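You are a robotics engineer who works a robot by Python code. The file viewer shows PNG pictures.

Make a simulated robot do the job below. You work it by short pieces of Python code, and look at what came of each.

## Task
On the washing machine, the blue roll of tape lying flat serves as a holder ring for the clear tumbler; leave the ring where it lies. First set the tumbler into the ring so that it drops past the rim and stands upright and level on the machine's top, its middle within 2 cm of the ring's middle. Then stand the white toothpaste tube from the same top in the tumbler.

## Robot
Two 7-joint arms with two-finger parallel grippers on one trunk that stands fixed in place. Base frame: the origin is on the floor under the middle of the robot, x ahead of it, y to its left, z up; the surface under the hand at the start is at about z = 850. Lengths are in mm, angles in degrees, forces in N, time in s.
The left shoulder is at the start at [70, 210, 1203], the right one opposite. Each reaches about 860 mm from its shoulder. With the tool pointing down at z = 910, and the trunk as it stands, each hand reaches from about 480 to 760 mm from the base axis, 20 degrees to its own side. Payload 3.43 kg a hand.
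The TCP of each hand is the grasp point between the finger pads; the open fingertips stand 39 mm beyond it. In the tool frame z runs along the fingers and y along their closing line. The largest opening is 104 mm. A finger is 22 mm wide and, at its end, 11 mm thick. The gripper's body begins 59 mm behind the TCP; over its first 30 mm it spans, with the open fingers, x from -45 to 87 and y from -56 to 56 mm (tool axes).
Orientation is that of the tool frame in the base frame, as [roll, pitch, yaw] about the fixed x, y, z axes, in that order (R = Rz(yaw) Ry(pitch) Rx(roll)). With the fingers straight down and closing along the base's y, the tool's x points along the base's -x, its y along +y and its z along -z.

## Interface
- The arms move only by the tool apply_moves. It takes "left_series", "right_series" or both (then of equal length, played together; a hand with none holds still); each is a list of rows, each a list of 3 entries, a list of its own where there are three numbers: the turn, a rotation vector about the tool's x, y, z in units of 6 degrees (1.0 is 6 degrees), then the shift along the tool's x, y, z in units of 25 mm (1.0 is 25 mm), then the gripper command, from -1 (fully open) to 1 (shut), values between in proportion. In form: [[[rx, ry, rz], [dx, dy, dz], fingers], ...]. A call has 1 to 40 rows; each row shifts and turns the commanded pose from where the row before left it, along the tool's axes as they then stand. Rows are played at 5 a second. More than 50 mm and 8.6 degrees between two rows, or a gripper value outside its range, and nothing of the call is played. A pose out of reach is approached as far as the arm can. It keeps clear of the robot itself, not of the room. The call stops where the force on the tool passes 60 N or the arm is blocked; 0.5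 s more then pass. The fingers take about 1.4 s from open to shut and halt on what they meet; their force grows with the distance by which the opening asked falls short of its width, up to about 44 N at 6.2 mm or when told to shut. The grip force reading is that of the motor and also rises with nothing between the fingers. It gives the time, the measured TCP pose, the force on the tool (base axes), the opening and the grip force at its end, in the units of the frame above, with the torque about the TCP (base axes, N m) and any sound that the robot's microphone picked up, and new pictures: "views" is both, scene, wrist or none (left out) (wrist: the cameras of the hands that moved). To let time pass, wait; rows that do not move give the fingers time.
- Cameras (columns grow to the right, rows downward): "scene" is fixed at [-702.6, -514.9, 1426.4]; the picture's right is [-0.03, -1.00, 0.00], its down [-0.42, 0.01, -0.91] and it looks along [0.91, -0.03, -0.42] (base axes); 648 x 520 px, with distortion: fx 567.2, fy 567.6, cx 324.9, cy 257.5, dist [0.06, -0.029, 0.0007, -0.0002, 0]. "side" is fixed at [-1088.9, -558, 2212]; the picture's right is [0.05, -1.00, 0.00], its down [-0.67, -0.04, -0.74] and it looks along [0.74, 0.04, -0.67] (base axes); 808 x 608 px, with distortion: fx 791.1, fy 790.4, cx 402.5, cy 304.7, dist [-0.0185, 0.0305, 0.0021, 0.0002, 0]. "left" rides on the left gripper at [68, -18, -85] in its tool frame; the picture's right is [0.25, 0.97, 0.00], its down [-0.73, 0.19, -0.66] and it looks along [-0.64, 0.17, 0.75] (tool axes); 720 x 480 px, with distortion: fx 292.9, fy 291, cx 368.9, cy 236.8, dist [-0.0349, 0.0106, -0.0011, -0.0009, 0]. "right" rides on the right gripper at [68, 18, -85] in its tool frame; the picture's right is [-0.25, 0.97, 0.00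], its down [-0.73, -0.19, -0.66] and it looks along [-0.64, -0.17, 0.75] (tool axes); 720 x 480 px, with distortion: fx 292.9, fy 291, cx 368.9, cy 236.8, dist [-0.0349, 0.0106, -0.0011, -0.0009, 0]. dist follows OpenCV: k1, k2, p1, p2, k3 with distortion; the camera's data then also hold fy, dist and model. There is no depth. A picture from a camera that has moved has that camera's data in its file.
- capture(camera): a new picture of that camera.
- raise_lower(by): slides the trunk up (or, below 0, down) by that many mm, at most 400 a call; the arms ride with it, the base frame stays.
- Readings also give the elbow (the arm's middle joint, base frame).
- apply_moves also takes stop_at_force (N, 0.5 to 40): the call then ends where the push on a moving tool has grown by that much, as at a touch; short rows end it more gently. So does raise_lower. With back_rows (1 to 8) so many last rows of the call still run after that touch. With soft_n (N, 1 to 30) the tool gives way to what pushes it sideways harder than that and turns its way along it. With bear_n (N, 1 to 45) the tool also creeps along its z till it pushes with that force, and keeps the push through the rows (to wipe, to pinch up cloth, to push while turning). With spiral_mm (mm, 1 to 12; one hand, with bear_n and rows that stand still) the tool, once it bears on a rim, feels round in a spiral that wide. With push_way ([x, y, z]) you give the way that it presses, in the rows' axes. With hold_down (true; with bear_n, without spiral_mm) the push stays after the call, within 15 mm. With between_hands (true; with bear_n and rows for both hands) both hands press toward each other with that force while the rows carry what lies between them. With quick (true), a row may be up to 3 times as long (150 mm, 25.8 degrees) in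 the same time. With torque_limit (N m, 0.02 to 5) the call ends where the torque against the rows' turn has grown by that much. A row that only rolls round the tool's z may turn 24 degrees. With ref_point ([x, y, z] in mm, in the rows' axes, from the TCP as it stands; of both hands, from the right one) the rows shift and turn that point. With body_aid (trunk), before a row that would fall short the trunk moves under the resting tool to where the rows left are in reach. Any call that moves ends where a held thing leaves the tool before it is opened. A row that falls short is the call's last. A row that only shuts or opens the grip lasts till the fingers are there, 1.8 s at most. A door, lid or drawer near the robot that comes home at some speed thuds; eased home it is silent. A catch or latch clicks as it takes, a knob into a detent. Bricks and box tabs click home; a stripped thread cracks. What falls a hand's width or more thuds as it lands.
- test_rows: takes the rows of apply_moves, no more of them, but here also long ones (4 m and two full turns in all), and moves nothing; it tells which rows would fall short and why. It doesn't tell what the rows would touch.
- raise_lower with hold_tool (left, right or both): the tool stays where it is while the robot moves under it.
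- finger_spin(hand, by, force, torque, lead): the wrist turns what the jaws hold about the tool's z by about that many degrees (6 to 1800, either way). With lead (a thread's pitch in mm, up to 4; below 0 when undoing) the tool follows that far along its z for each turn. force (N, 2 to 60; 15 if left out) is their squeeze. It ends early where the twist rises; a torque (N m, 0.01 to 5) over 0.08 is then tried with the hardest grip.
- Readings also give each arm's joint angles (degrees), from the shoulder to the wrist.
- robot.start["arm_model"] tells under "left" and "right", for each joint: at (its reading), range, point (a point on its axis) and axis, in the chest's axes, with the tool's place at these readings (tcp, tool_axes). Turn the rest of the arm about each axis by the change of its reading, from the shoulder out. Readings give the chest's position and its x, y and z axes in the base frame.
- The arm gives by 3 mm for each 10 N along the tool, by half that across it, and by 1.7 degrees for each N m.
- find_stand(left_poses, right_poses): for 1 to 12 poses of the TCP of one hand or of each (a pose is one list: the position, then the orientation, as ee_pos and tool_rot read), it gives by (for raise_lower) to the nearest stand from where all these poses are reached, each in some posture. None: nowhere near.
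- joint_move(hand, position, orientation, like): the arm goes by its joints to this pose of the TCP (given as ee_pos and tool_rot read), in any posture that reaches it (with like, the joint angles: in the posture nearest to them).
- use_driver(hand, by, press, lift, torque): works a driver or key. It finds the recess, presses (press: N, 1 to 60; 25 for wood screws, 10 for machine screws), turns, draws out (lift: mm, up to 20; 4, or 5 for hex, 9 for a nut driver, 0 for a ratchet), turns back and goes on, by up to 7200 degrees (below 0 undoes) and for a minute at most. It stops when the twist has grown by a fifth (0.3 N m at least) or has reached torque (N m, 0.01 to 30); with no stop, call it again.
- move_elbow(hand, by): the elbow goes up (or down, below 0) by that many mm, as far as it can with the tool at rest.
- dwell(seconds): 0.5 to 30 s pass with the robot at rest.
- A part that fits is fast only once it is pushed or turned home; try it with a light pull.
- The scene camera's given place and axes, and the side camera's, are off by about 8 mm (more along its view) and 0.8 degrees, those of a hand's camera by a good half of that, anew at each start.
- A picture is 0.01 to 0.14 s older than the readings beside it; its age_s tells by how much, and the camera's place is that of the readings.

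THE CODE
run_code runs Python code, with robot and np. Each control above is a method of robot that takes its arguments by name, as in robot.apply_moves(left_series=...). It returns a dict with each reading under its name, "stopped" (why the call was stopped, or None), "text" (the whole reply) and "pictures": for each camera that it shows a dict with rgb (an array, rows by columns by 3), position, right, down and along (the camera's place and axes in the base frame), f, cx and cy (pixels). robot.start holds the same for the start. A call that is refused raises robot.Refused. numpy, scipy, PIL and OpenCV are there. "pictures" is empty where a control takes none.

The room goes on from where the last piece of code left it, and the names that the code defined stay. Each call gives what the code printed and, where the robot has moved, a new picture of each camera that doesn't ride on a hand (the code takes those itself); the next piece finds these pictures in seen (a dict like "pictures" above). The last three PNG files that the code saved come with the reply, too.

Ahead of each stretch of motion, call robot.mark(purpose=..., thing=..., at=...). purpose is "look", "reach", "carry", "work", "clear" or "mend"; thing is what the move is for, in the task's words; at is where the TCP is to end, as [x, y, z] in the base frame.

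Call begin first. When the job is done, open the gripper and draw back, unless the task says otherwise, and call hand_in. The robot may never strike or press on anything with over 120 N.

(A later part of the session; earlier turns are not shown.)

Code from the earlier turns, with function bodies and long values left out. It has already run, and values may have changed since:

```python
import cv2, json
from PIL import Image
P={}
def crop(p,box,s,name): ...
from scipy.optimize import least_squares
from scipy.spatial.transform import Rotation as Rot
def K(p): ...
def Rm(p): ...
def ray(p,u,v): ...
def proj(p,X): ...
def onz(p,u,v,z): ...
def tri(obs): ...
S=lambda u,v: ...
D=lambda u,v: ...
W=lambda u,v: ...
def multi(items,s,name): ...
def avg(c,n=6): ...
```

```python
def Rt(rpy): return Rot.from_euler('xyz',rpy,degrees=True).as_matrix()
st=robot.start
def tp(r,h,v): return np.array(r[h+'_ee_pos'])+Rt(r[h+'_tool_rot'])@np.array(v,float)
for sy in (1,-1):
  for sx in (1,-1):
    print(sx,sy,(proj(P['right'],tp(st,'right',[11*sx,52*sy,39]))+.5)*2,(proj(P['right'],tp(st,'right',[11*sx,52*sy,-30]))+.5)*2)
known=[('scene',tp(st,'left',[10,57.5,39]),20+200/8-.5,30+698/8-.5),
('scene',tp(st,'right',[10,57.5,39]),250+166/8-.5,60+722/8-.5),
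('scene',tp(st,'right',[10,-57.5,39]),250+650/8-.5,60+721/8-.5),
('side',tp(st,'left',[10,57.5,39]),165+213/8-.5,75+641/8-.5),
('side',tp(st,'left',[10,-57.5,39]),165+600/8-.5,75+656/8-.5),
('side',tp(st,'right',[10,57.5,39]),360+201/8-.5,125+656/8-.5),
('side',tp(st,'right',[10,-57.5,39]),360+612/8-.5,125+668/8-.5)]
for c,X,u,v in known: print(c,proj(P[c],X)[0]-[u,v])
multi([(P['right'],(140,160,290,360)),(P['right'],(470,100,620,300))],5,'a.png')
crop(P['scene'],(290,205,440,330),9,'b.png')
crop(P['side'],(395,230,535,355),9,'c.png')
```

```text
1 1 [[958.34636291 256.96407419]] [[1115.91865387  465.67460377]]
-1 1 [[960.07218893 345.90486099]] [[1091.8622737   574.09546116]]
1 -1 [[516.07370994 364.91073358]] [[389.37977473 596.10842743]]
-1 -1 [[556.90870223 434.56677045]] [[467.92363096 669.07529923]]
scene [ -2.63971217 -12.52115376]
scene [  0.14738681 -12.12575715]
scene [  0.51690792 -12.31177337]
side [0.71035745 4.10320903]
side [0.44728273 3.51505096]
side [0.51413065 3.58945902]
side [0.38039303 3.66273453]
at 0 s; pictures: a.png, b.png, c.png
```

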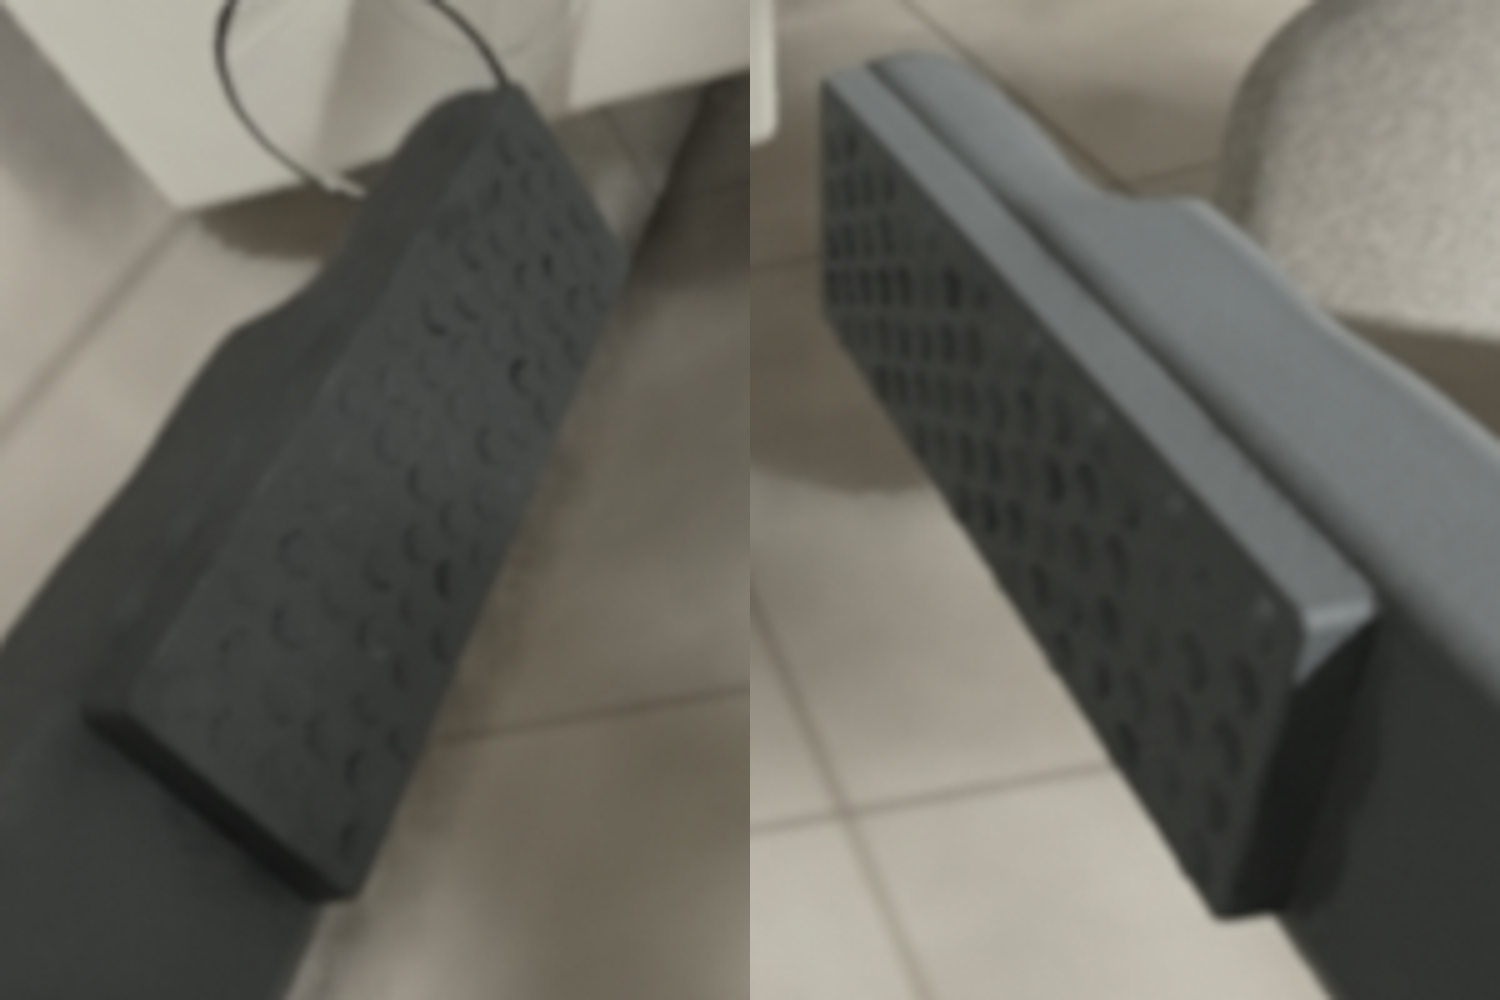

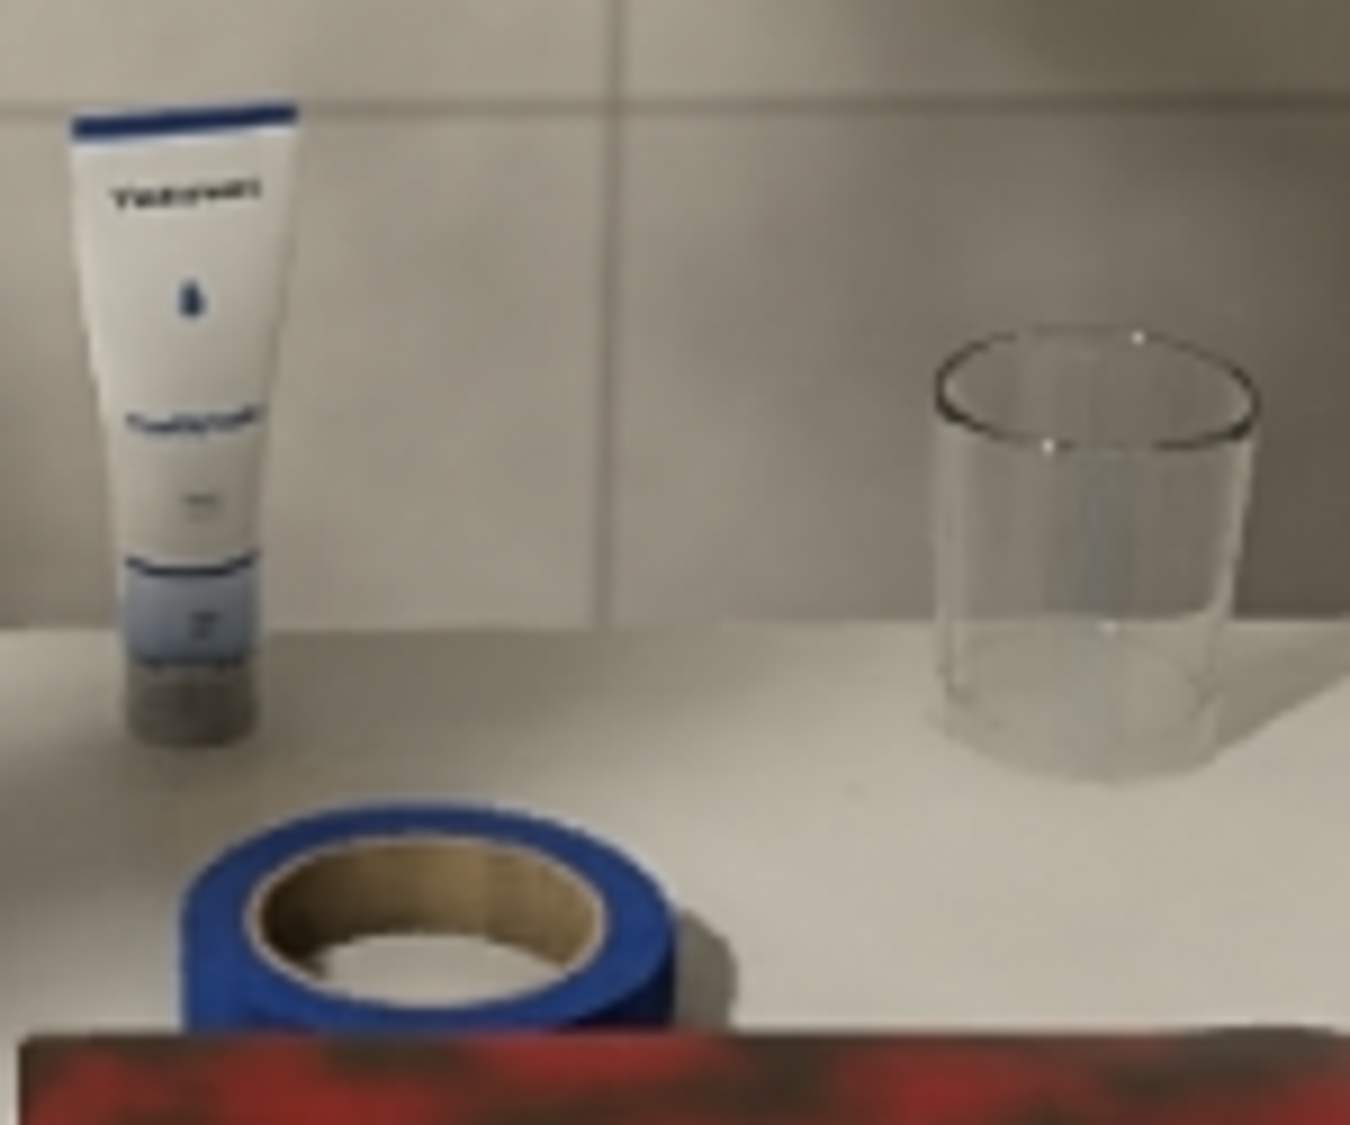

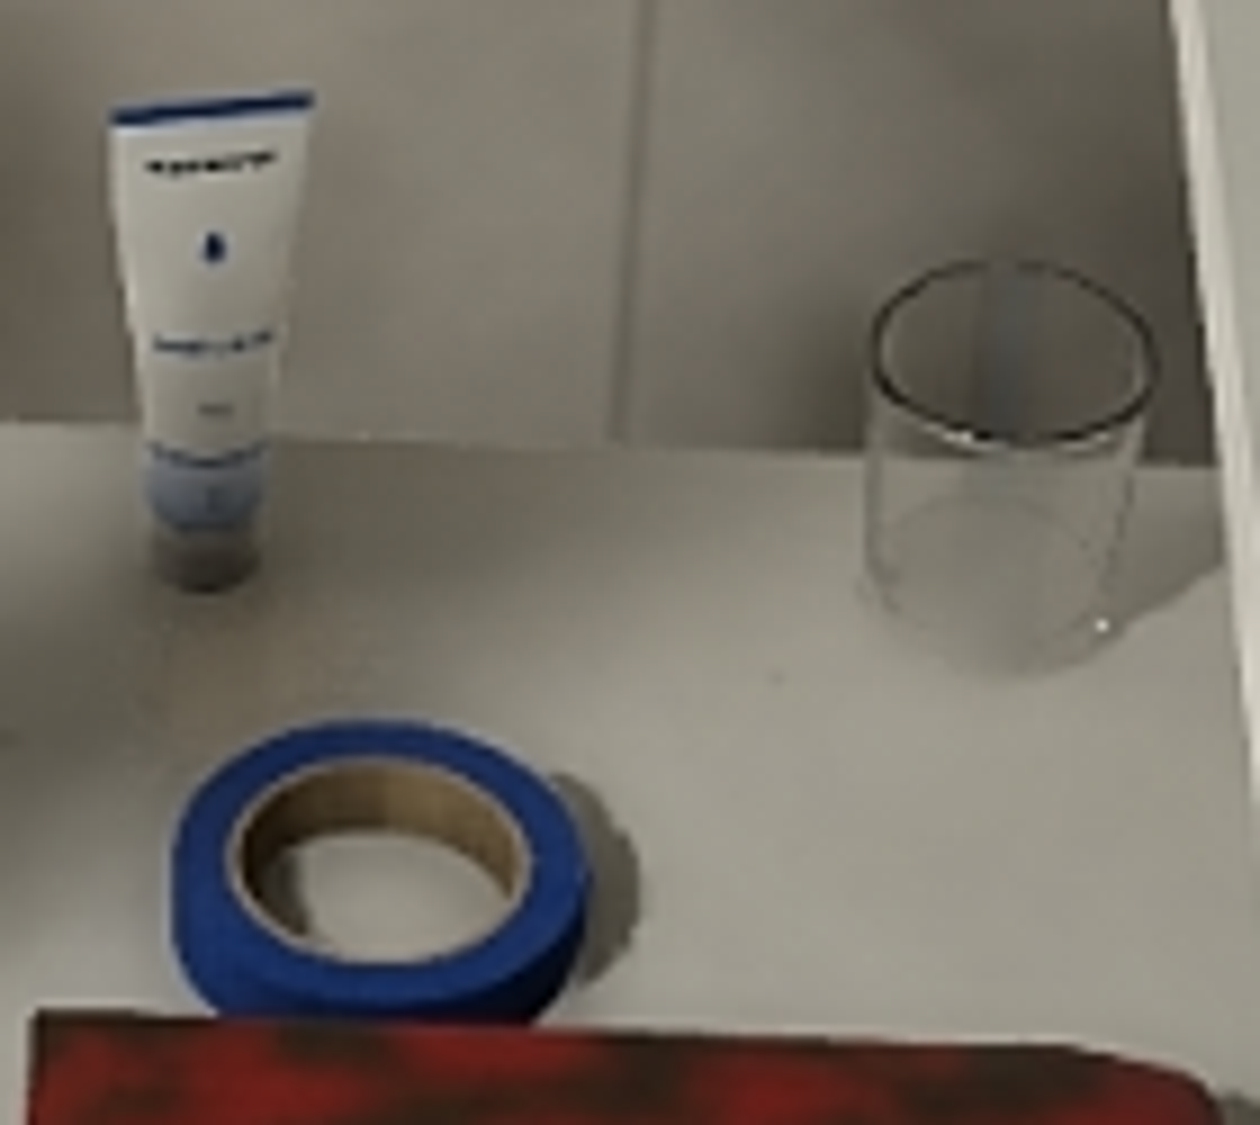

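```python
from scipy.ndimage import map_coordinates, gaussian_filter
def corr(p,c):
    R=Rm(p); q=dict(p); q['position']=np.array(p['position'])+R.T@c[:3]
    R2=Rot.from_rotvec(np.radians(c[3:6])).as_matrix()@R
    q['right'],q['down'],q['along']=R2; return q
S9=lambda u,v:(290+u/9-.5,205+v/9-.5)
D9=lambda u,v:(395+u/9-.5,230+v/9-.5)
W5=lambda u,v:(160+u/5-.5,v/5-.5)
IM={'scene':('scene',P['scene']),'side':('side',P['side']),'w0':('right',P['right'])}
pts={'cl':[('scene',S9(71,120)),('side',D9(109,110)),('w0',W5(1180,794))],
'cr':[('scene',S9(298,103)),('side',D9(315,91)),('w0',W5(945,902))],
'drop':[('scene',S9(192,301)),('side',D9(212,248)),('w0',W5(1044,735))],
't_s1':[('scene',S9(853,788)),('side',D9(777,676)),('w0',W5(487,588))],
't_s2':[('scene',S(42,614)[1:]),('side',D(96,523)[1:]),('w0',W5(1158,231))],
't_cR':[('scene',(473,273)),('w0',W5(80,1010))],
't_cL':[('scene',(245,275.5)),('side',(360,277)),('w0',W(948,254)[1:])]}
circ={'rim':[('scene',[S9(*a) for a in [(939,392),(960,357),(1000,339),(1138,336),(1200,351),(1240,377),(1255,402),(1235,431),(1180,446),(1100,449),(1048,444),(980,429),(950,412)]]),
 ('side',[D9(*a) for a in [(875,350),(893,305),(935,275),(1000,261),(1070,269),(1125,305),(1153,360),(1135,405),(1090,432),(1030,441),(965,434),(915,410),(885,380)]]),
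 ('w0',[W5(*a) for a in [(120,850),(130,803),(165,769),(215,757),(270,767),(330,798),(375,840),(402,880),(135,905),(170,948),(210,978)]])]}
def edgepts(p,c,r0,r1,fn,sign,n=60,amin=0,amax=360,thr=8):
    # c: 3D centre; search radially for strongest gradient
    f=fn(p['rgb'].astype(float)); out=[]
    for a in np.radians(np.linspace(amin,amax,n,endpoint=False)):
        rr=np.linspace(r0,r1,120); X=np.array(c)+np.outer(rr,[np.cos(a),np.sin(a),0]); uv=proj(p,X)
        if uv.min()<1 or uv[:,0].max()>f.shape[1]-2 or uv[:,1].max()>f.shape[0]-2: continue
        s=map_coordinates(f,[uv[:,1],uv[:,0]],order=1)*sign
        lo,hi=s[:s.argmax()+1].min(),s.max()
        if hi-lo<thr: continue
        i=s.argmax()
        while i>0 and s[i]>(lo+hi)/2:i-=1
        out.append(tuple((uv[i]+uv[i+1])/2))
    return out
circ['core']=[('scene',[S9(*a) for a in [(246,915),(275,872),(340,843),(420,834),(510,844),(580,876),(607,920),(580,968),(510,999),(430,1009),(340,997),(275,962)]]),
('side',[D9(*a) for a in [(227,858),(250,805),(310,766),(380,756),(450,769),(510,810),(532,865),(510,918),(450,955),(380,965),(310,951),(250,912)]]),
('w0',[W5(*a) for a in [(482,10),(492,85),(525,152),(580,212),(640,245),(695,253),(760,235),(815,180),(840,110),(843,50)]])]
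circ['outer']=[('scene',[S9(*a) for a in [(181,915),(215,858),(300,816),(420,801),(550,817),(640,863),(674,920)]]),
('side',[D9(*a) for a in [(173,860),(200,790),(280,735),(380,719),(480,738),(560,795),(590,865)]]),
('w0',[W5(*a) for a in [(420,10),(436,100),(480,190),(550,263),(630,308),(700,319),(780,300),(860,232),(900,150),(910,60)]])]
pads=[((1,-1,1),(140+519/5-.5,160+84/5-.5)),((-1,-1,1),(140+631/5-.5,160+260/5-.5)),((1,-1,0),(140+128/5-.5,160+712/5-.5)),((-1,-1,0),(140+353/5-.5,160+900/5-.5)),
((1,1,1),(470+72/5-.5,100+78/5-.5)),((-1,1,1),(470+73/5-.5,100+312/5-.5)),((1,1,0),(470+556/5-.5,100+618/5-.5)),((-1,1,0),(470+468/5-.5,100+921/5-.5))]
pn=list(pts)
def unpack(x):
    C={'scene':x[0:6],'side':x[6:12],'right':x[12:18]}
    g=dict(zip(['pw','pt','pb','zt','gx','gy','gz','gr','rx','ry','rz','rc','ro'],x[18:31]))
    return C,g,dict(zip(pn,x[31:].reshape(-1,3)))
def circres(p,uv,c,r):
    uv=np.array(uv); X=np.array([onz(p,u,v,c[2]) for u,v in uv]); d=X-c; n=d/np.linalg.norm(d,axis=1)[:,None]
    t=np.c_[-n[:,1],n[:,0],0*n[:,0]]
    a=proj(p,c+n*r); b=proj(p,c+n*r+t*.1)-a; b/=np.linalg.norm(b,axis=1)[:,None]
    e=uv-a; return e[:,0]*b[:,1]-e[:,1]*b[:,0]
def res(x,show=False):
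    C,g,X=unpack(x); Q={k:corr(p,C[c]) for k,(c,p) in IM.items()}; o={}
    o['prior']=np.r_[C['scene']/[8,8,14,.8,.8,.8],C['side']/[8,8,14,.8,.8,.8],C['right']/[4.5,4.5,8,.45,.45,.45],(g['pw']-11)/.7,(g['pt']-39)/.7,(g['zt']-850)/8]
    o['known']=np.concatenate([(proj(Q[c],Y)[0]-[u,v])/.5 for c,Y,u,v in known])
    o['pads']=np.concatenate([(proj(Q['w0'],tp(st,'right',[a*g['pw'],b*52,g['pt'] if t else g['pb']]))[0]-uv)/1. for (a,b,t),uv in pads])
    for k in pn:
        o[k]=np.concatenate([(proj(Q[c],X[k])[0]-uv)/(1. if k.startswith('t_c') else .5) for c,uv in pts[k]])
        if k.startswith('t_'): o[k]=np.r_[o[k],(X[k][2]-g['zt'])/(1.5 if k.startswith('t_c') else .3)]
    o['lev']=np.array([X['cl'][2]-X['cr'][2]])/.5
    for k,L in circ.items():
        c,r={'rim':([g['gx'],g['gy'],g['gz']],g['gr']),'core':([g['rx'],g['ry'],g['rz']],g['rc']),'outer':([g['rx'],g['ry'],g['rz']],g['ro'])}[k]
        for im,uv in L:o[k+im]=circres(Q[im],uv,np.array(c),r)/.6
    if show:
        for k,v in o.items():print(k,np.round(v,1))
    return np.concatenate(list(o.values()))
x0=np.r_[np.zeros(18),11,39,-30,850,460,-745,940,38,310,-568,880,41,55,np.concatenate([tri([(IM[c][1],*uv) for c,uv in pts[k]])[0] for k in pn])]
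sol=least_squares(res,x0); res(sol.x,True); C,g,X=unpack(sol.x)
sd=np.sqrt(np.diag(np.linalg.inv(sol.jac.T@sol.jac)))
np.set_printoptions(suppress=True,precision=2,linewidth=160)
print(C);print({k:(round(float(v),1),round(float(unpack(sd)[1][k]),1)) for k,v in g.items()});print(X)
```

```text
prior [ 0.4 -0.7 -0.5 -1.   0.1 -0.  -0.1 -0.2 -0.1  0.4 -0.1 -0.   0.3  0.4
  1.4 -0.  -0.9 -0.7 -0.9 -0.9 -0.2]
known [-0.2 -0.1  0.1 -0.1 -0.3 -0.5  0.1  0.6 -0.4 -0.6 -0.  -0.4 -0.3 -0.3]
pads [-0.1 -0.7 -0.4  0.2 -0.1 -0.5  0.7 -0.  -0.6 -0.3 -0.4 -0.2 -0.2  0.7
  0.3 -0.1]
cl [-0.4  0.1  0.3  0.3 -0.   0.1]
cr [ 0.1 -0.3 -0.1  0.   0.  -0. ]
drop [ 0.  -0.2  0.5  0.2  0.3 -0.1]
t_s1 [ 0.1  0.6  0.  -0.   0.1  0.1  0.1]
t_s2 [ 1.3 -0.   0.4  0.3  0.9 -0.1  0. ]
t_cR [-0.4 -0.5 -0.4  0.  -0.4]
t_cL [ 1.  -0.1  0.3 -1.1  0.7 -0.6 -0.5]
lev [0.1]
rimscene [ 0.4  0.5 -0.1 -0.2 -0.4  0.1 -0.4 -0.5  0.3  0.8  0.7 -0.1 -0.3]
rimside [ 0.2  0.6  0.1 -0.5 -1.1 -0.2  0.  -0.1 -0.1  0.1 -0.3 -0.1 -0. ]
rimw0 [ 1.   0.6 -0.5 -1.1 -0.5  0.2  0.5 -0.3  0.   0.1 -0. ]
corescene [ 0.2  0.3  0.2  0.4  0.4  0.4  0.5  0.2 -0.  -0.2 -0.1  0.7]
coreside [-0.2  0.2  0.   0.1  0.1  0.3  0.3  0.2  0.2  0.2  0.2 -0. ]
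corew0 [ 0.1 -1.2 -0.8 -0.3 -0.1  0.2  0.1 -0.1  0.   0.1]
outerscene [ 0.3 -0.  -0.4 -0.3 -0.4  0.1  0.2]
outerside [-0.1  0.3  0.   0.  -0.1  0.1 -0.3]
outerw0 [ 1.2 -0.3 -0.7  0.1  0.1  0.4  0.7  0.1 -1.  -0.8]
{'scene': array([ 3.  , -5.86, -6.8 , -0.79,  0.1 , -0.  ]), 'side': array([-0.59, -1.56, -1.22,  0.33, -0.05, -0.02]), 'right': array([ 1.25,  1.9 , 10.82, -0.  , -0.4 , -0.3 ])}
{'pw': (10.4, 0.1), 'pt': (38.3, 0.6), 'pb': (-30.0, 0.8), 'zt': (848.6, 1.9), 'gx': (464.9, 1.6), 'gy': (-741.4, 1.3), 'gz': (940.3, 1.6), 'gr': (39.1, 0.3), 'rx': (319.0, 1.4), 'ry': (-568.8, 0.7), 'rz': (873.5, 1.5), 'rc': (41.6, 0.2), 'ro': (56.5, 0.3)}
{'cl': array([ 465.84, -487.31, 1014.1 ]), 'cr': array([ 477.99, -543.29, 1014.06]), 'drop': array([ 465.86, -516.65,  966.8 ]), 't_s1': array([ 426.98, -680.57,  848.62]), 't_s2': array([ 388.13, -463.52,  848.59]), 't_cR': array([ 526.96, -905.88,  847.99]), 't_cL': array([ 525.93, -360.43,  847.85])}
at 0 s; pictures: none, as the robot has not moved
```

```python
Q={k:corr(p,C[c]) for k,(c,p) in IM.items()}
print('shelf corner',tri([(Q['scene'],412,21),(Q['side'],513,103)]))
zs=tri([(Q['scene'],412,21),(Q['side'],513,103)])[0][2]
print(onz(Q['side'],551,442,zs),onz(Q['side'],738,449,zs))
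for yaw in (180,150,127,90,60,-150,-120,-90,0,-53):
    r=robot.find_stand(right_poses=[[465,-741.4,930,180,0,yaw],[465,-741.4,1000,180,0,yaw],[319,-569,930,180,0,yaw]])
    print(yaw,r['text'])
```

```text
shelf corner (array([ 449.5, -711.6, 1407.8]), [np.float64(0.6), np.float64(0.6)])
[-450.51 -713.85 1407.8 ] [-449.18 -949.5  1407.8 ]
180 by: None
150 by: None
127 by: None
90 by: None
60 by: None
-150 by: None
-120 by: None
-90 by: None
0 by: None
-53 by: None
at 0 s; pictures: scene, side
```

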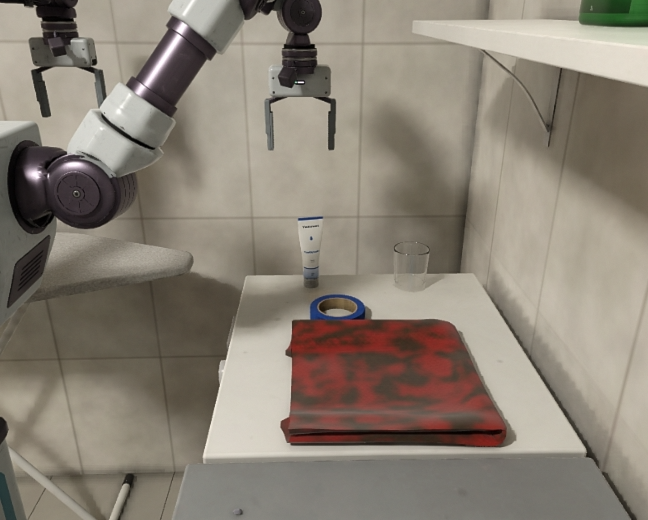

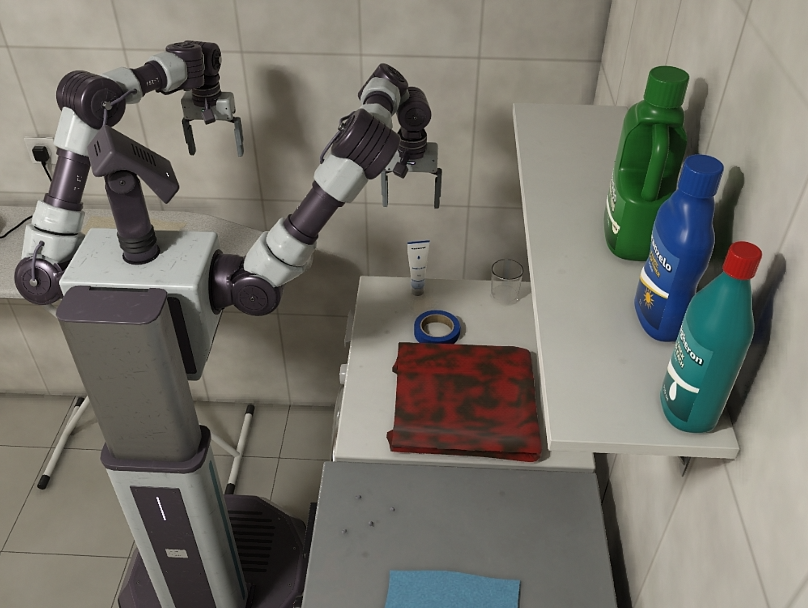

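```python
from scipy.spatial.transform import Slerp
def lean(az,th):
    a=np.radians(az);t=np.radians(th);r=np.array([np.cos(a),np.sin(a),0]);u=np.array([0,0,1.])
    z=np.sin(t)*r-np.cos(t)*u; x=-np.cos(t)*r-np.sin(t)*u
    return np.c_[x,np.cross(z,x),z]
def rpy(R): return list(Rot.from_matrix(R).as_euler('xyz',degrees=True))
def rows_from(p0,R0,poses):
    rows=[];p=np.array(p0,float);R=R0
    for q,Rq,gq in poses:
        q=np.array(q,float)
        rows.append([[float(v) for v in np.degrees(Rot.from_matrix(R.T@Rq).as_rotvec())/6],[float(v) for v in R.T@(q-p)/25],float(gq)]);p=q;R=Rq
    return rows
p0=np.array(st['right_ee_pos']);R0=Rt(st['right_tool_rot'])
G=np.array([464.9,-741.4,925]);RG=np.array([319,-568.8,925])
for az in (-30,-53,-70):
  for th in (15,25,35,45):
    R=lean(az,th)
    poses=[(G-R[:,2]*40+[0,0,90],R,-1),(G,R,-1),(G+[0,0,50],R,1),(RG+[0,0,50],R,1),(RG,R,1)]
    print(az,th,robot.test_rows(right_series=rows_from(p0,R0,poses))['text'])
```

```text
-30 15 every row is in reach
-30 25 every row is in reach
-30 35 every row is in reach
-30 45 every row is in reach
-53 15 every row is in reach
-53 25 every row is in reach
-53 35 every row is in reach
-53 45 every row is in reach
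-70 15 right hand would fall short: row 4, 5 (row 4: joint 5, 7 at its end (1 is at the shoulder); short by 44.0 mm and 0.0 degrees; another posture of the arm reaches the last pose; with body_aid the robot looks for a place from which the rows are in reach)
-70 25 right hand would fall short: row 4, 5 (row 4: joint 5, 7 at its end (1 is at the shoulder); short by 81.0 mm and 0.0 degrees; another posture of the arm reaches the last pose; with body_aid the robot looks for a place from which the rows are in reach)
-70 35 right hand would fall short: row 4, 5 (row 4: joint 5, 7 at its end (1 is at the shoulder); short by 106.0 mm and 0.0 degrees; another posture of the arm reaches the last pose; with body_aid the robot looks for a place from which the rows are in reach)
-70 45 right hand would fall short: row 4, 5 (row 4: joint 1, 7 at its end (1 is at the shoulder); short by 132.0 mm and 0.0 degrees; another posture of the arm reaches the last pose; with body_aid the robot looks for a place from which the rows are in reach)
at 0 s; pictures: scene, side
```

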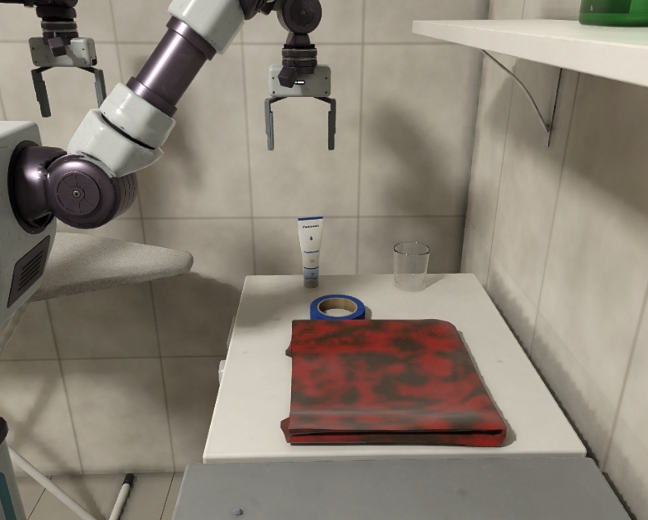

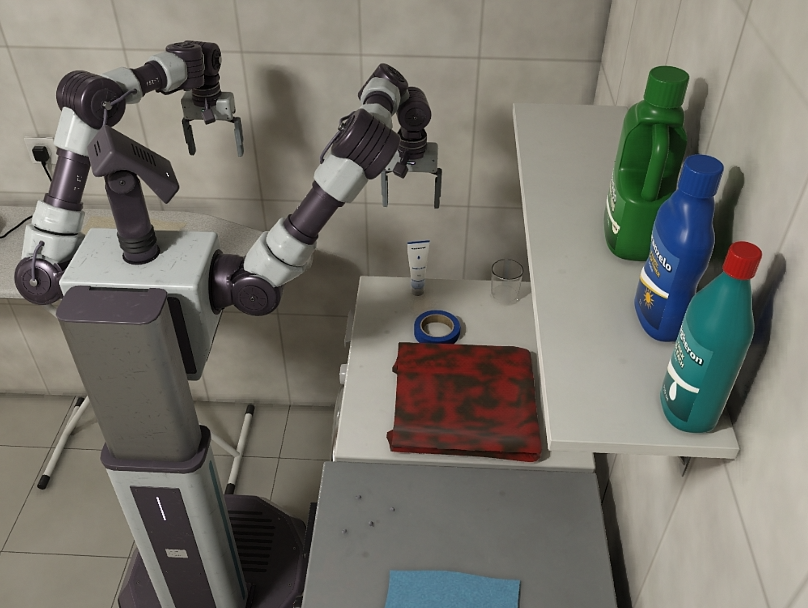

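```python
AM=st['arm_model']['right']
def fk(q,r=st):
    R=np.eye(3);t=np.zeros(3);J=[]
    for i in range(7):
        a=np.array(AM['axis'][i]);a/=np.linalg.norm(a);pt=np.array(AM['point'][i])
        J.append(R@pt+t)
        Ri=Rot.from_rotvec(a*np.radians(q[i]-AM['at'][i])).as_matrix()
        t=t+R@(pt-Ri@pt);R=R@Ri
    Cx=np.array(r['chest axes']).T;cp=np.array(r['chest position'])
    return cp+Cx@(R@AM['tcp']+t),Cx@R@np.array(AM['tool_axes']).T,np.array([cp+Cx@j for j in J])
print(fk(st['right_joint angles'])[:2])
lo,hi=np.array(AM['range']).T
def ik(q0,p,R):
    def f(q):
        a,b,_=fk(q);return np.r_[a-p,3*np.degrees(Rot.from_matrix(b.T@R).as_rotvec()),.02*(q-q0)]
    s=least_squares(f,np.clip(q0,lo+.01,hi-.01),bounds=(lo,hi));return s.x,np.linalg.norm(s.fun[:6])
def sim(q,p,R,poses):
    q=np.array(q,float)
    for pq,Rq,_ in poses:
        sl=Slerp([0,1],Rot.from_matrix([R,Rq]))
        for s in np.linspace(0,1,9)[1:]: q,e=ik(q,p+(np.array(pq)-p)*s,sl(s).as_matrix())
        p=np.array(pq,float);R=Rq;J=fk(q)[2];print(p,q.round(0),round(e,1),'elb',J[3].round(0),'j5',J[4].round(0),'wr',J[5].round(0))
T=np.array([471.9,-515.3,1000])
for az,th,az2,tht in ((-45,25,-45,0),(-40,20,-40,0)):
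    R=lean(az,th);R2=lean(az2,th);Rb=lean(-78,tht);Rc=lean(-45,tht)
    poses=[(G-R[:,2]*40+[0,0,90],R,-1),(G,R,-1),(G+[0,0,50],R,1),(RG+[0,0,50],R2,1),(RG,R2,1),(RG+[0,0,100],R2,-1),(T+[0,0,80],Rb,0),(T,Rb,0),(T+[0,0,110],Rb,1),([319,-569,1115],Rc,1),([319,-569,1010],Rc,1),([319,-569,1130],Rc,1)]
    sim(st['right_joint angles'],p0,R0,poses)
    print(robot.test_rows(right_series=rows_from(p0,R0,poses))['text'])
```

```text
(array([ 377.13, -495.62, 1228.56]), array([[-1.,  0.,  0.],
       [ 0.,  1., -0.],
       [-0., -0., -1.]]))
[ 452.95 -729.45 1051.25] [-30. 117.   3.  66. -51.  17. 133.] 0.0 elb [ 176. -526. 1330.] j5 [ 373. -627. 1291.] wr [ 393. -670. 1232.]
[ 464.9 -741.4  925. ] [-56. 114.  12.  60. -34.  15. 140.] 0.0 elb [ 212. -531. 1262.] j5 [ 383. -641. 1166.] wr [ 405. -682. 1106.]
[ 464.9 -741.4  975. ] [-46. 115.   8.  61. -40.  17. 137.] 0.0 elb [ 202. -530. 1289.] j5 [ 384. -639. 1215.] wr [ 405. -682. 1156.]
[ 319.  -568.8  975. ] [ 12. 118. -40. 125. -45. -14. 159.] 0.0 elb [  60. -532. 1356.] j5 [ 244. -503. 1230.] wr [ 259. -509. 1156.]
[ 319.  -568.8  925. ] [ 10. 112. -44. 123. -42. -21. 156.] 0.0 elb [  72. -547. 1318.] j5 [ 247. -512. 1180.] wr [ 259. -509. 1106.]
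[ 319.  -568.8 1025. ] [ 14. 125. -37. 125. -47.  -7. 161.] 0.0 elb [  47. -512. 1391.] j5 [ 240. -494. 1278.] wr [ 259. -509. 1206.]
[ 471.9 -515.3 1080. ] [-44. 129.  33.  70. -84.  34. 172.] 12.3 elb [ 254. -475. 1355.] j5 [ 478. -488. 1345.] wr [ 481. -527. 1280.]
[ 471.9 -515.3 1000. ] [-60. 121.  51.  71. -84.  22. 172.] 16.5 elb [ 256. -501. 1289.] j5 [ 481. -509. 1271.] wr [ 482. -533. 1199.]
[ 471.9 -515.3 1110. ] [-40. 132.  28.  69. -84.  38. 172.] 8.6 elb [ 251. -463. 1377.] j5 [ 476. -479. 1372.] wr [ 479. -524. 1311.]
[ 319. -569. 1115.] [  3. 121.  -6.  97. -84.  30. 141.] 0.0 elb [  90. -516. 1385.] j5 [ 315. -531. 1380.] wr [ 319. -569. 1314.]
[ 319. -569. 1010.] [  4. 109. -12. 102. -78.  17. 146.] 0.0 elb [  92. -547. 1317.] j5 [ 315. -547. 1282.] wr [ 319. -569. 1209.]
[ 319. -569. 1130.] [  3. 123.  -6.  95. -84.  33. 140.] 0.0 elb [  91. -509. 1396.] j5 [ 316. -528. 1393.] wr [ 319. -569. 1329.]
right hand would fall short: row 7, 8, 9 (row 7: joint 5, 7 at its end (1 is at the shoulder); short by 102.0 mm and 24.0 degrees; another posture of the arm reaches the last pose; with body_aid the robot looks for a place from which the rows are in reach)
[ 454.42 -732.61 1052.59] [-37. 120.   4.  57. -51.  29. 126.] 0.0 elb [ 202. -516. 1329.] j5 [ 388. -638. 1295.] wr [ 402. -689. 1240.]
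[ 464.9 -741.4  925. ] [-62. 116.  13.  53. -34.  26. 134.] 0.0 elb [ 228. -525. 1256.] j5 [ 393. -650. 1168.] wr [ 413. -698. 1112.]
[ 464.9 -741.4  975. ] [-52. 118.  10.  54. -41.  28. 131.] 0.0 elb [ 221. -522. 1284.] j5 [ 396. -648. 1217.] wr [ 413. -698. 1162.]
[ 319.  -568.8  975. ] [ 14. 117. -40. 121. -48.  -6. 152.] 0.0 elb [  56. -535. 1349.] j5 [ 250. -516. 1236.] wr [ 267. -525. 1162.]
[ 319.  -568.8  925. ] [ 12. 111. -43. 119. -44. -13. 149.] 0.0 elb [  68. -549. 1314.] j5 [ 252. -524. 1187.] wr [ 267. -525. 1112.]
[ 319.  -568.8 1025. ] [ 16. 123. -36. 121. -50.   1. 153.] 0.0 elb [  44. -518. 1381.] j5 [ 247. -507. 1283.] wr [ 267. -525. 1212.]
[ 471.9 -515.3 1080. ] [-44. 129.  33.  70. -84.  34. 172.] 12.3 elb [ 254. -475. 1355.] j5 [ 478. -488. 1345.] wr [ 481. -527. 1280.]
[ 471.9 -515.3 1000. ] [-60. 121.  51.  71. -84.  22. 172.] 16.5 elb [ 256. -501. 1289.] j5 [ 481. -509. 1271.] wr [ 482. -533. 1199.]
[ 471.9 -515.3 1110. ] [-40. 132.  28.  69. -84.  38. 172.] 8.6 elb [ 251. -463. 1377.] j5 [ 476. -479. 1372.] wr [ 479. -524. 1311.]
[ 319. -569. 1115.] [  3. 121.  -6.  97. -84.  30. 141.] 0.0 elb [  90. -516. 1385.] j5 [ 315. -531. 1380.] wr [ 319. -569. 1314.]
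[ 319. -569. 1010.] [  4. 109. -12. 102. -78.  17. 146.] 0.0 elb [  92. -547. 1317.] j5 [ 315. -547. 1282.] wr [ 319. -569. 1209.]
[ 319. -569. 1130.] [  3. 123.  -6.  95. -84.  33. 140.] 0.0 elb [  91. -509. 1396.] j5 [ 316. -528. 1393.] wr [ 319. -569. 1329.]
right hand would fall short: row 7, 8, 9 (row 7: joint 5, 7 at its end (1 is at the shoulder); short by 68.0 mm and 18.0 degrees; another posture of the arm reaches the last pose; with body_aid the robot looks for a place from which the rows are in reach)
at 0 s; pictures: scene, side
```

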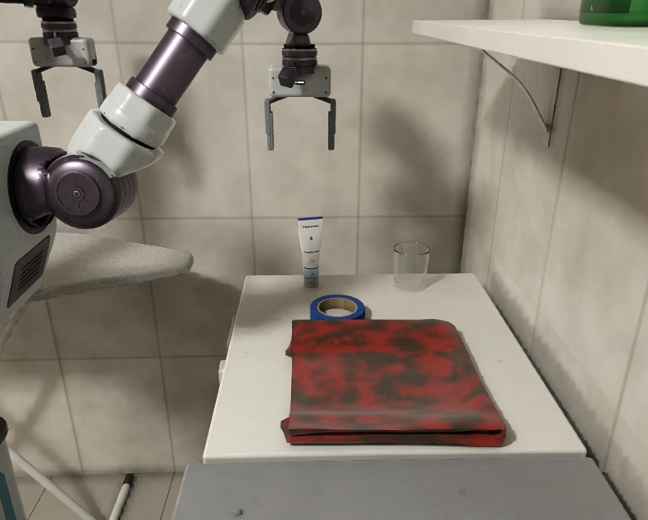

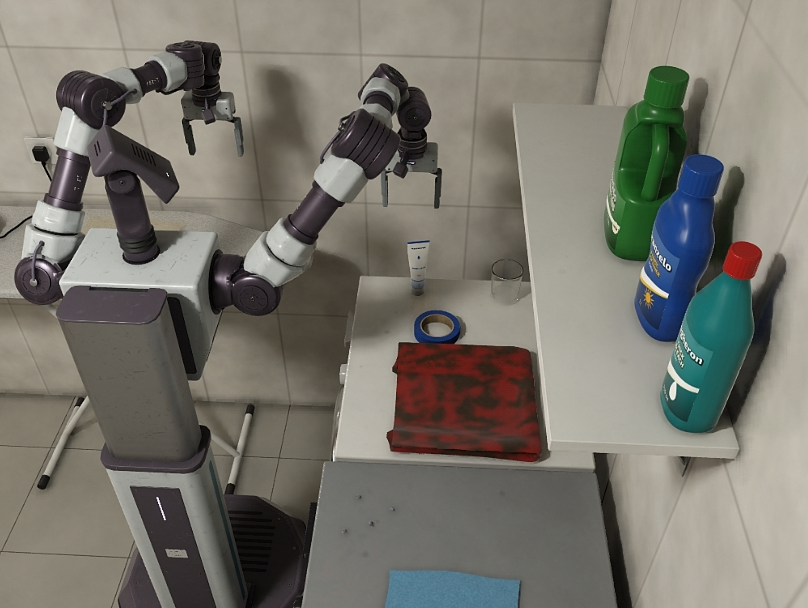

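```python
from math import comb
cmd={'p':p0.copy(),'R':R0.copy(),'g':-1.}
def path(ctrl,R1=None,g1=None,vmax=40,wmax=7,nmin=3,rs=(0,1),gs=(0,1)):
    B=np.array([cmd['p']]+[np.array(c,float) for c in ctrl]);k=len(B)-1
    R1=cmd['R'] if R1 is None else R1; g1=cmd['g'] if g1 is None else g1
    tt=np.linspace(0,1,400);Cv=sum(comb(k,i)*np.outer(tt**i*(1-tt)**(k-i),B[i]) for i in range(k+1))
    L=np.r_[0,np.cumsum(np.linalg.norm(np.diff(Cv,axis=0),axis=1))]
    sl=Slerp([0,1],Rot.from_matrix([cmd['R'],R1]))
    for n in range(nmin,41):
        m=(np.arange(n)+.5)/n; v=np.minimum(1,np.minimum(m,1-m)/.25+.1); s=np.cumsum(v)/v.sum()
        f=lambda a,r:float(np.clip((a-r[0])/(r[1]-r[0]),0,1))
        poses=[(np.array([np.interp(a*L[-1],L,Cv[:,j]) for j in range(3)]),sl(f(a,rs)).as_matrix(),cmd['g']+(g1-cmd['g'])*f(a,gs)) for a in s]
        rw=rows_from(cmd['p'],cmd['R'],poses)
        if max(np.linalg.norm(r[1]) for r in rw)*25<=vmax and max(np.linalg.norm(r[0]) for r in rw)*6<=wmax: return poses
    raise Exception('too long')
def play(poses,**kw):
    global last
    last=robot.apply_moves(right_series=rows_from(cmd['p'],cmd['R'],poses),**kw)
    cmd.update(p=np.array(poses[-1][0],float),R=poses[-1][1],g=poses[-1][2])
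    print('\n'.join(l for l in last['text'].split('\n') if not l.startswith('left')));print('stopped',last['stopped'],'cmd',cmd['p'],np.array(rpy(cmd['R'])))
    return last
def test(poses): 
    t=robot.test_rows(right_series=rows_from(cmd['p'],cmd['R'],poses))['text'];print(len(poses),t);return 'every row' in t
RGr=lean(-40,22)
pre=G-RGr[:,2]*80
ps=path([pre-RGr[:,2]*90,pre],RGr)
if test(ps):
    robot.mark(purpose='reach',thing='clear tumbler',at=[float(v) for v in G])
    r1=play(ps)
    W1=avg('right');S1=avg('scene');D1=avg('side')
    crop(W1,(0,0,720,480),2,'a.png')
```

```text
11 every row is in reach
clock: 3.3
right_ee_pos: [441.1, -719.9, 1000.7]
right_tool_rot: [179.7, 21.9, 140.0]
right_ft_force: [0.0, -0.5, -0.4]
right_moment: [-0.03, 0.0, -0.04]
right_gripper_width: 104.0
right_gripper_force: 0.1
right_joint angles: [-29.2, 112.1, 3.1, 69.5, -50.5, 15.0, 128.2]
right_elbow: [162.0, -538.2, 1307.4]
right joints allow a turn about the tool's z of: [50.0, -360.0]
trunk travel left (down, up): [-697.0, 243.0]
chest position: [5.0, -3.6, 1204.1]
chest axes: [[1.0, 0.0, -0.0032], [0.0, 1.0, 0.003], [0.0032, -0.003, 1.0]]
stopped None cmd [ 441.94 -722.14  999.17] [180.  22. 140.]
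at 3 s; pictures: scene, side, a.png
```

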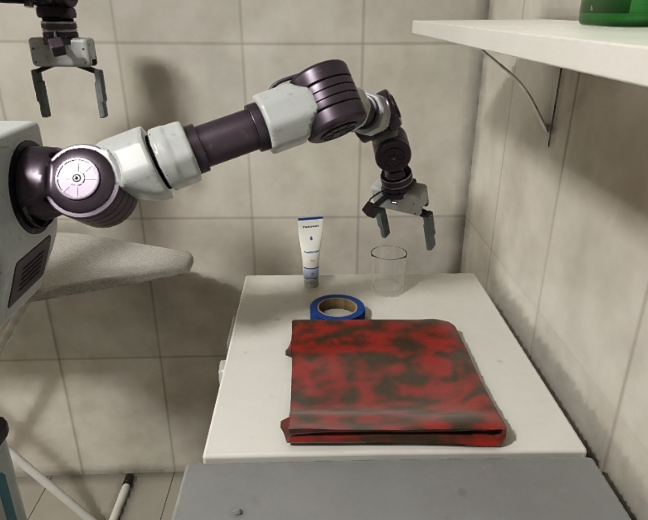

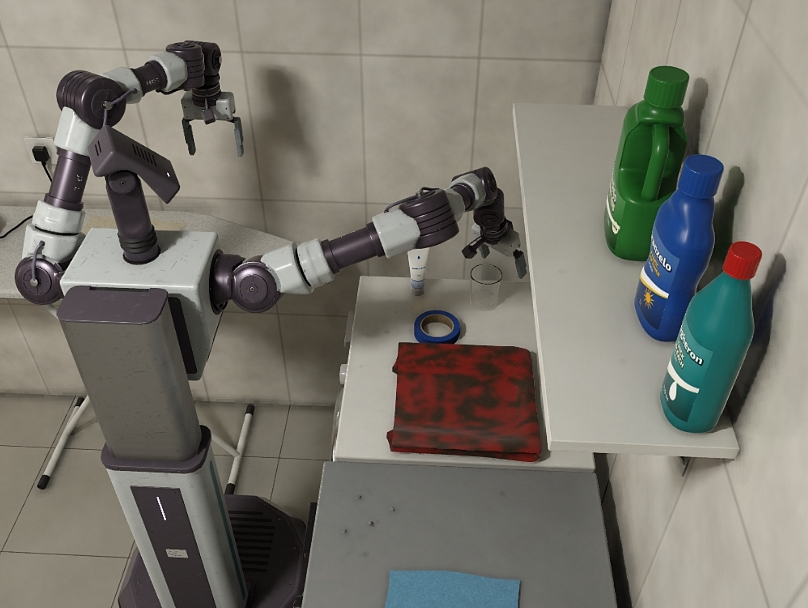

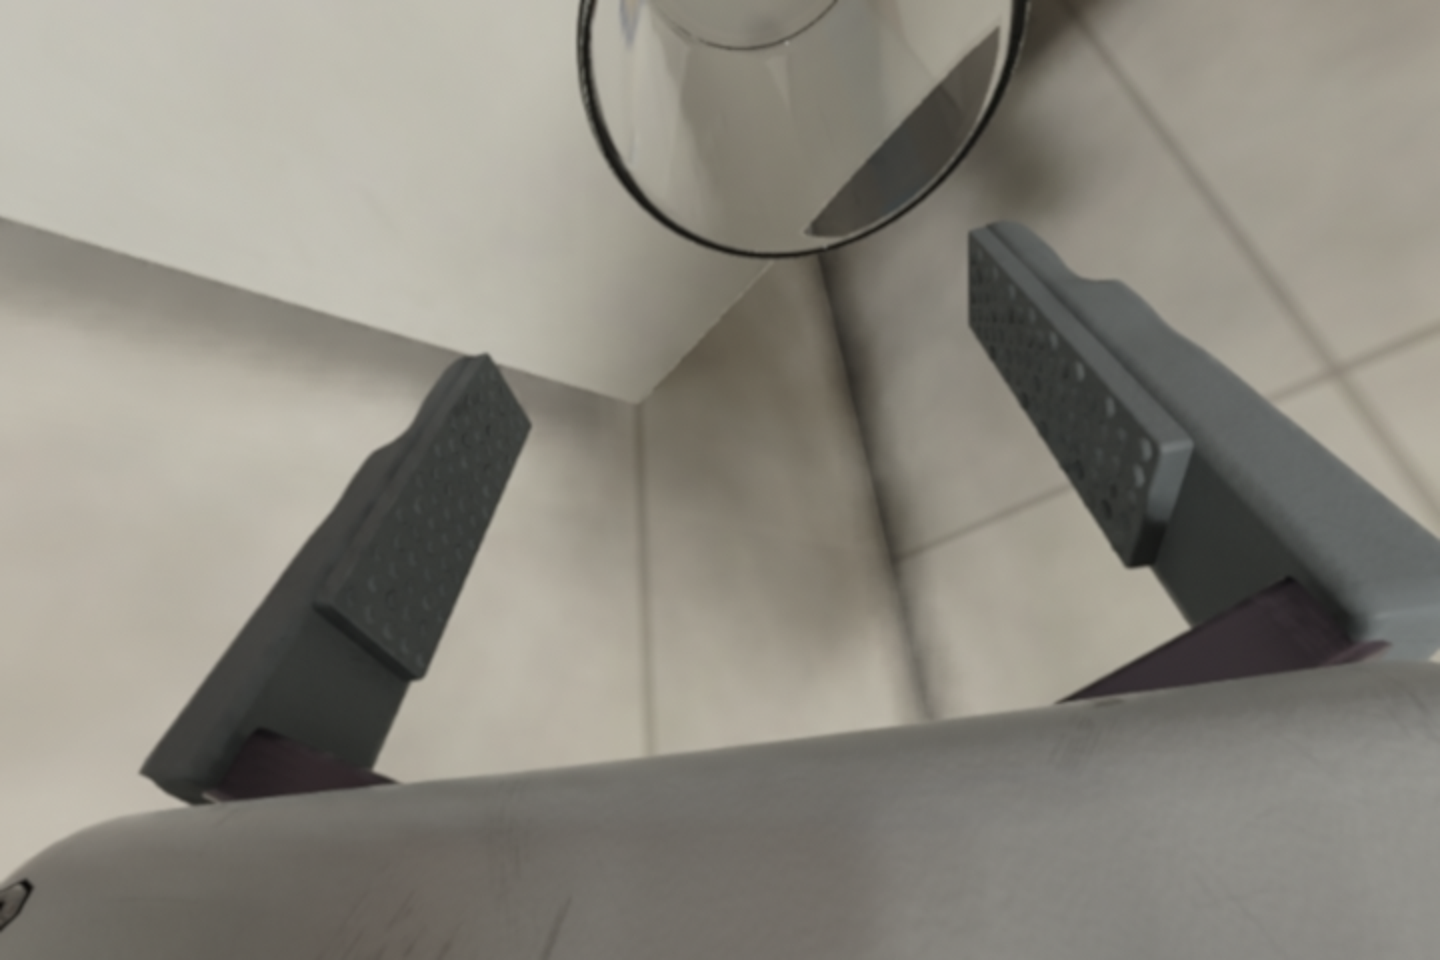

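```python
S2=avg('scene');D2=avg('side');W2=avg('right')
print(np.abs(W2['rgb'].astype(int)-W1['rgb']).mean(),W1['position'],W2['position'])
crop(S2,(290,205,440,330),9,'a.png')
crop(D2,(395,230,535,355),9,'b.png')
crop(W2,(270,0,550,220),5,'c.png')
print(robot.capture(camera='right')['text'])
print([p[0].round(0) for p in ps])
```

```text
0.8513917824074074 [ 379.5 -645.6 1054. ] [ 379.5 -645.6 1054. ]
taken
[array([ 382., -507., 1219.]), array([ 386., -527., 1205.]), array([ 391., -556., 1183.]), array([ 397., -585., 1161.]), array([ 403., -613., 1137.]), array([ 410., -640., 1113.]), array([ 417., -666., 1087.]), array([ 424., -689., 1059.]), array([ 433., -709., 1030.]), array([ 439., -719., 1009.]), array([ 442., -722.,  999.])]
at 3 s; pictures: a.png, b.png, c.png
```

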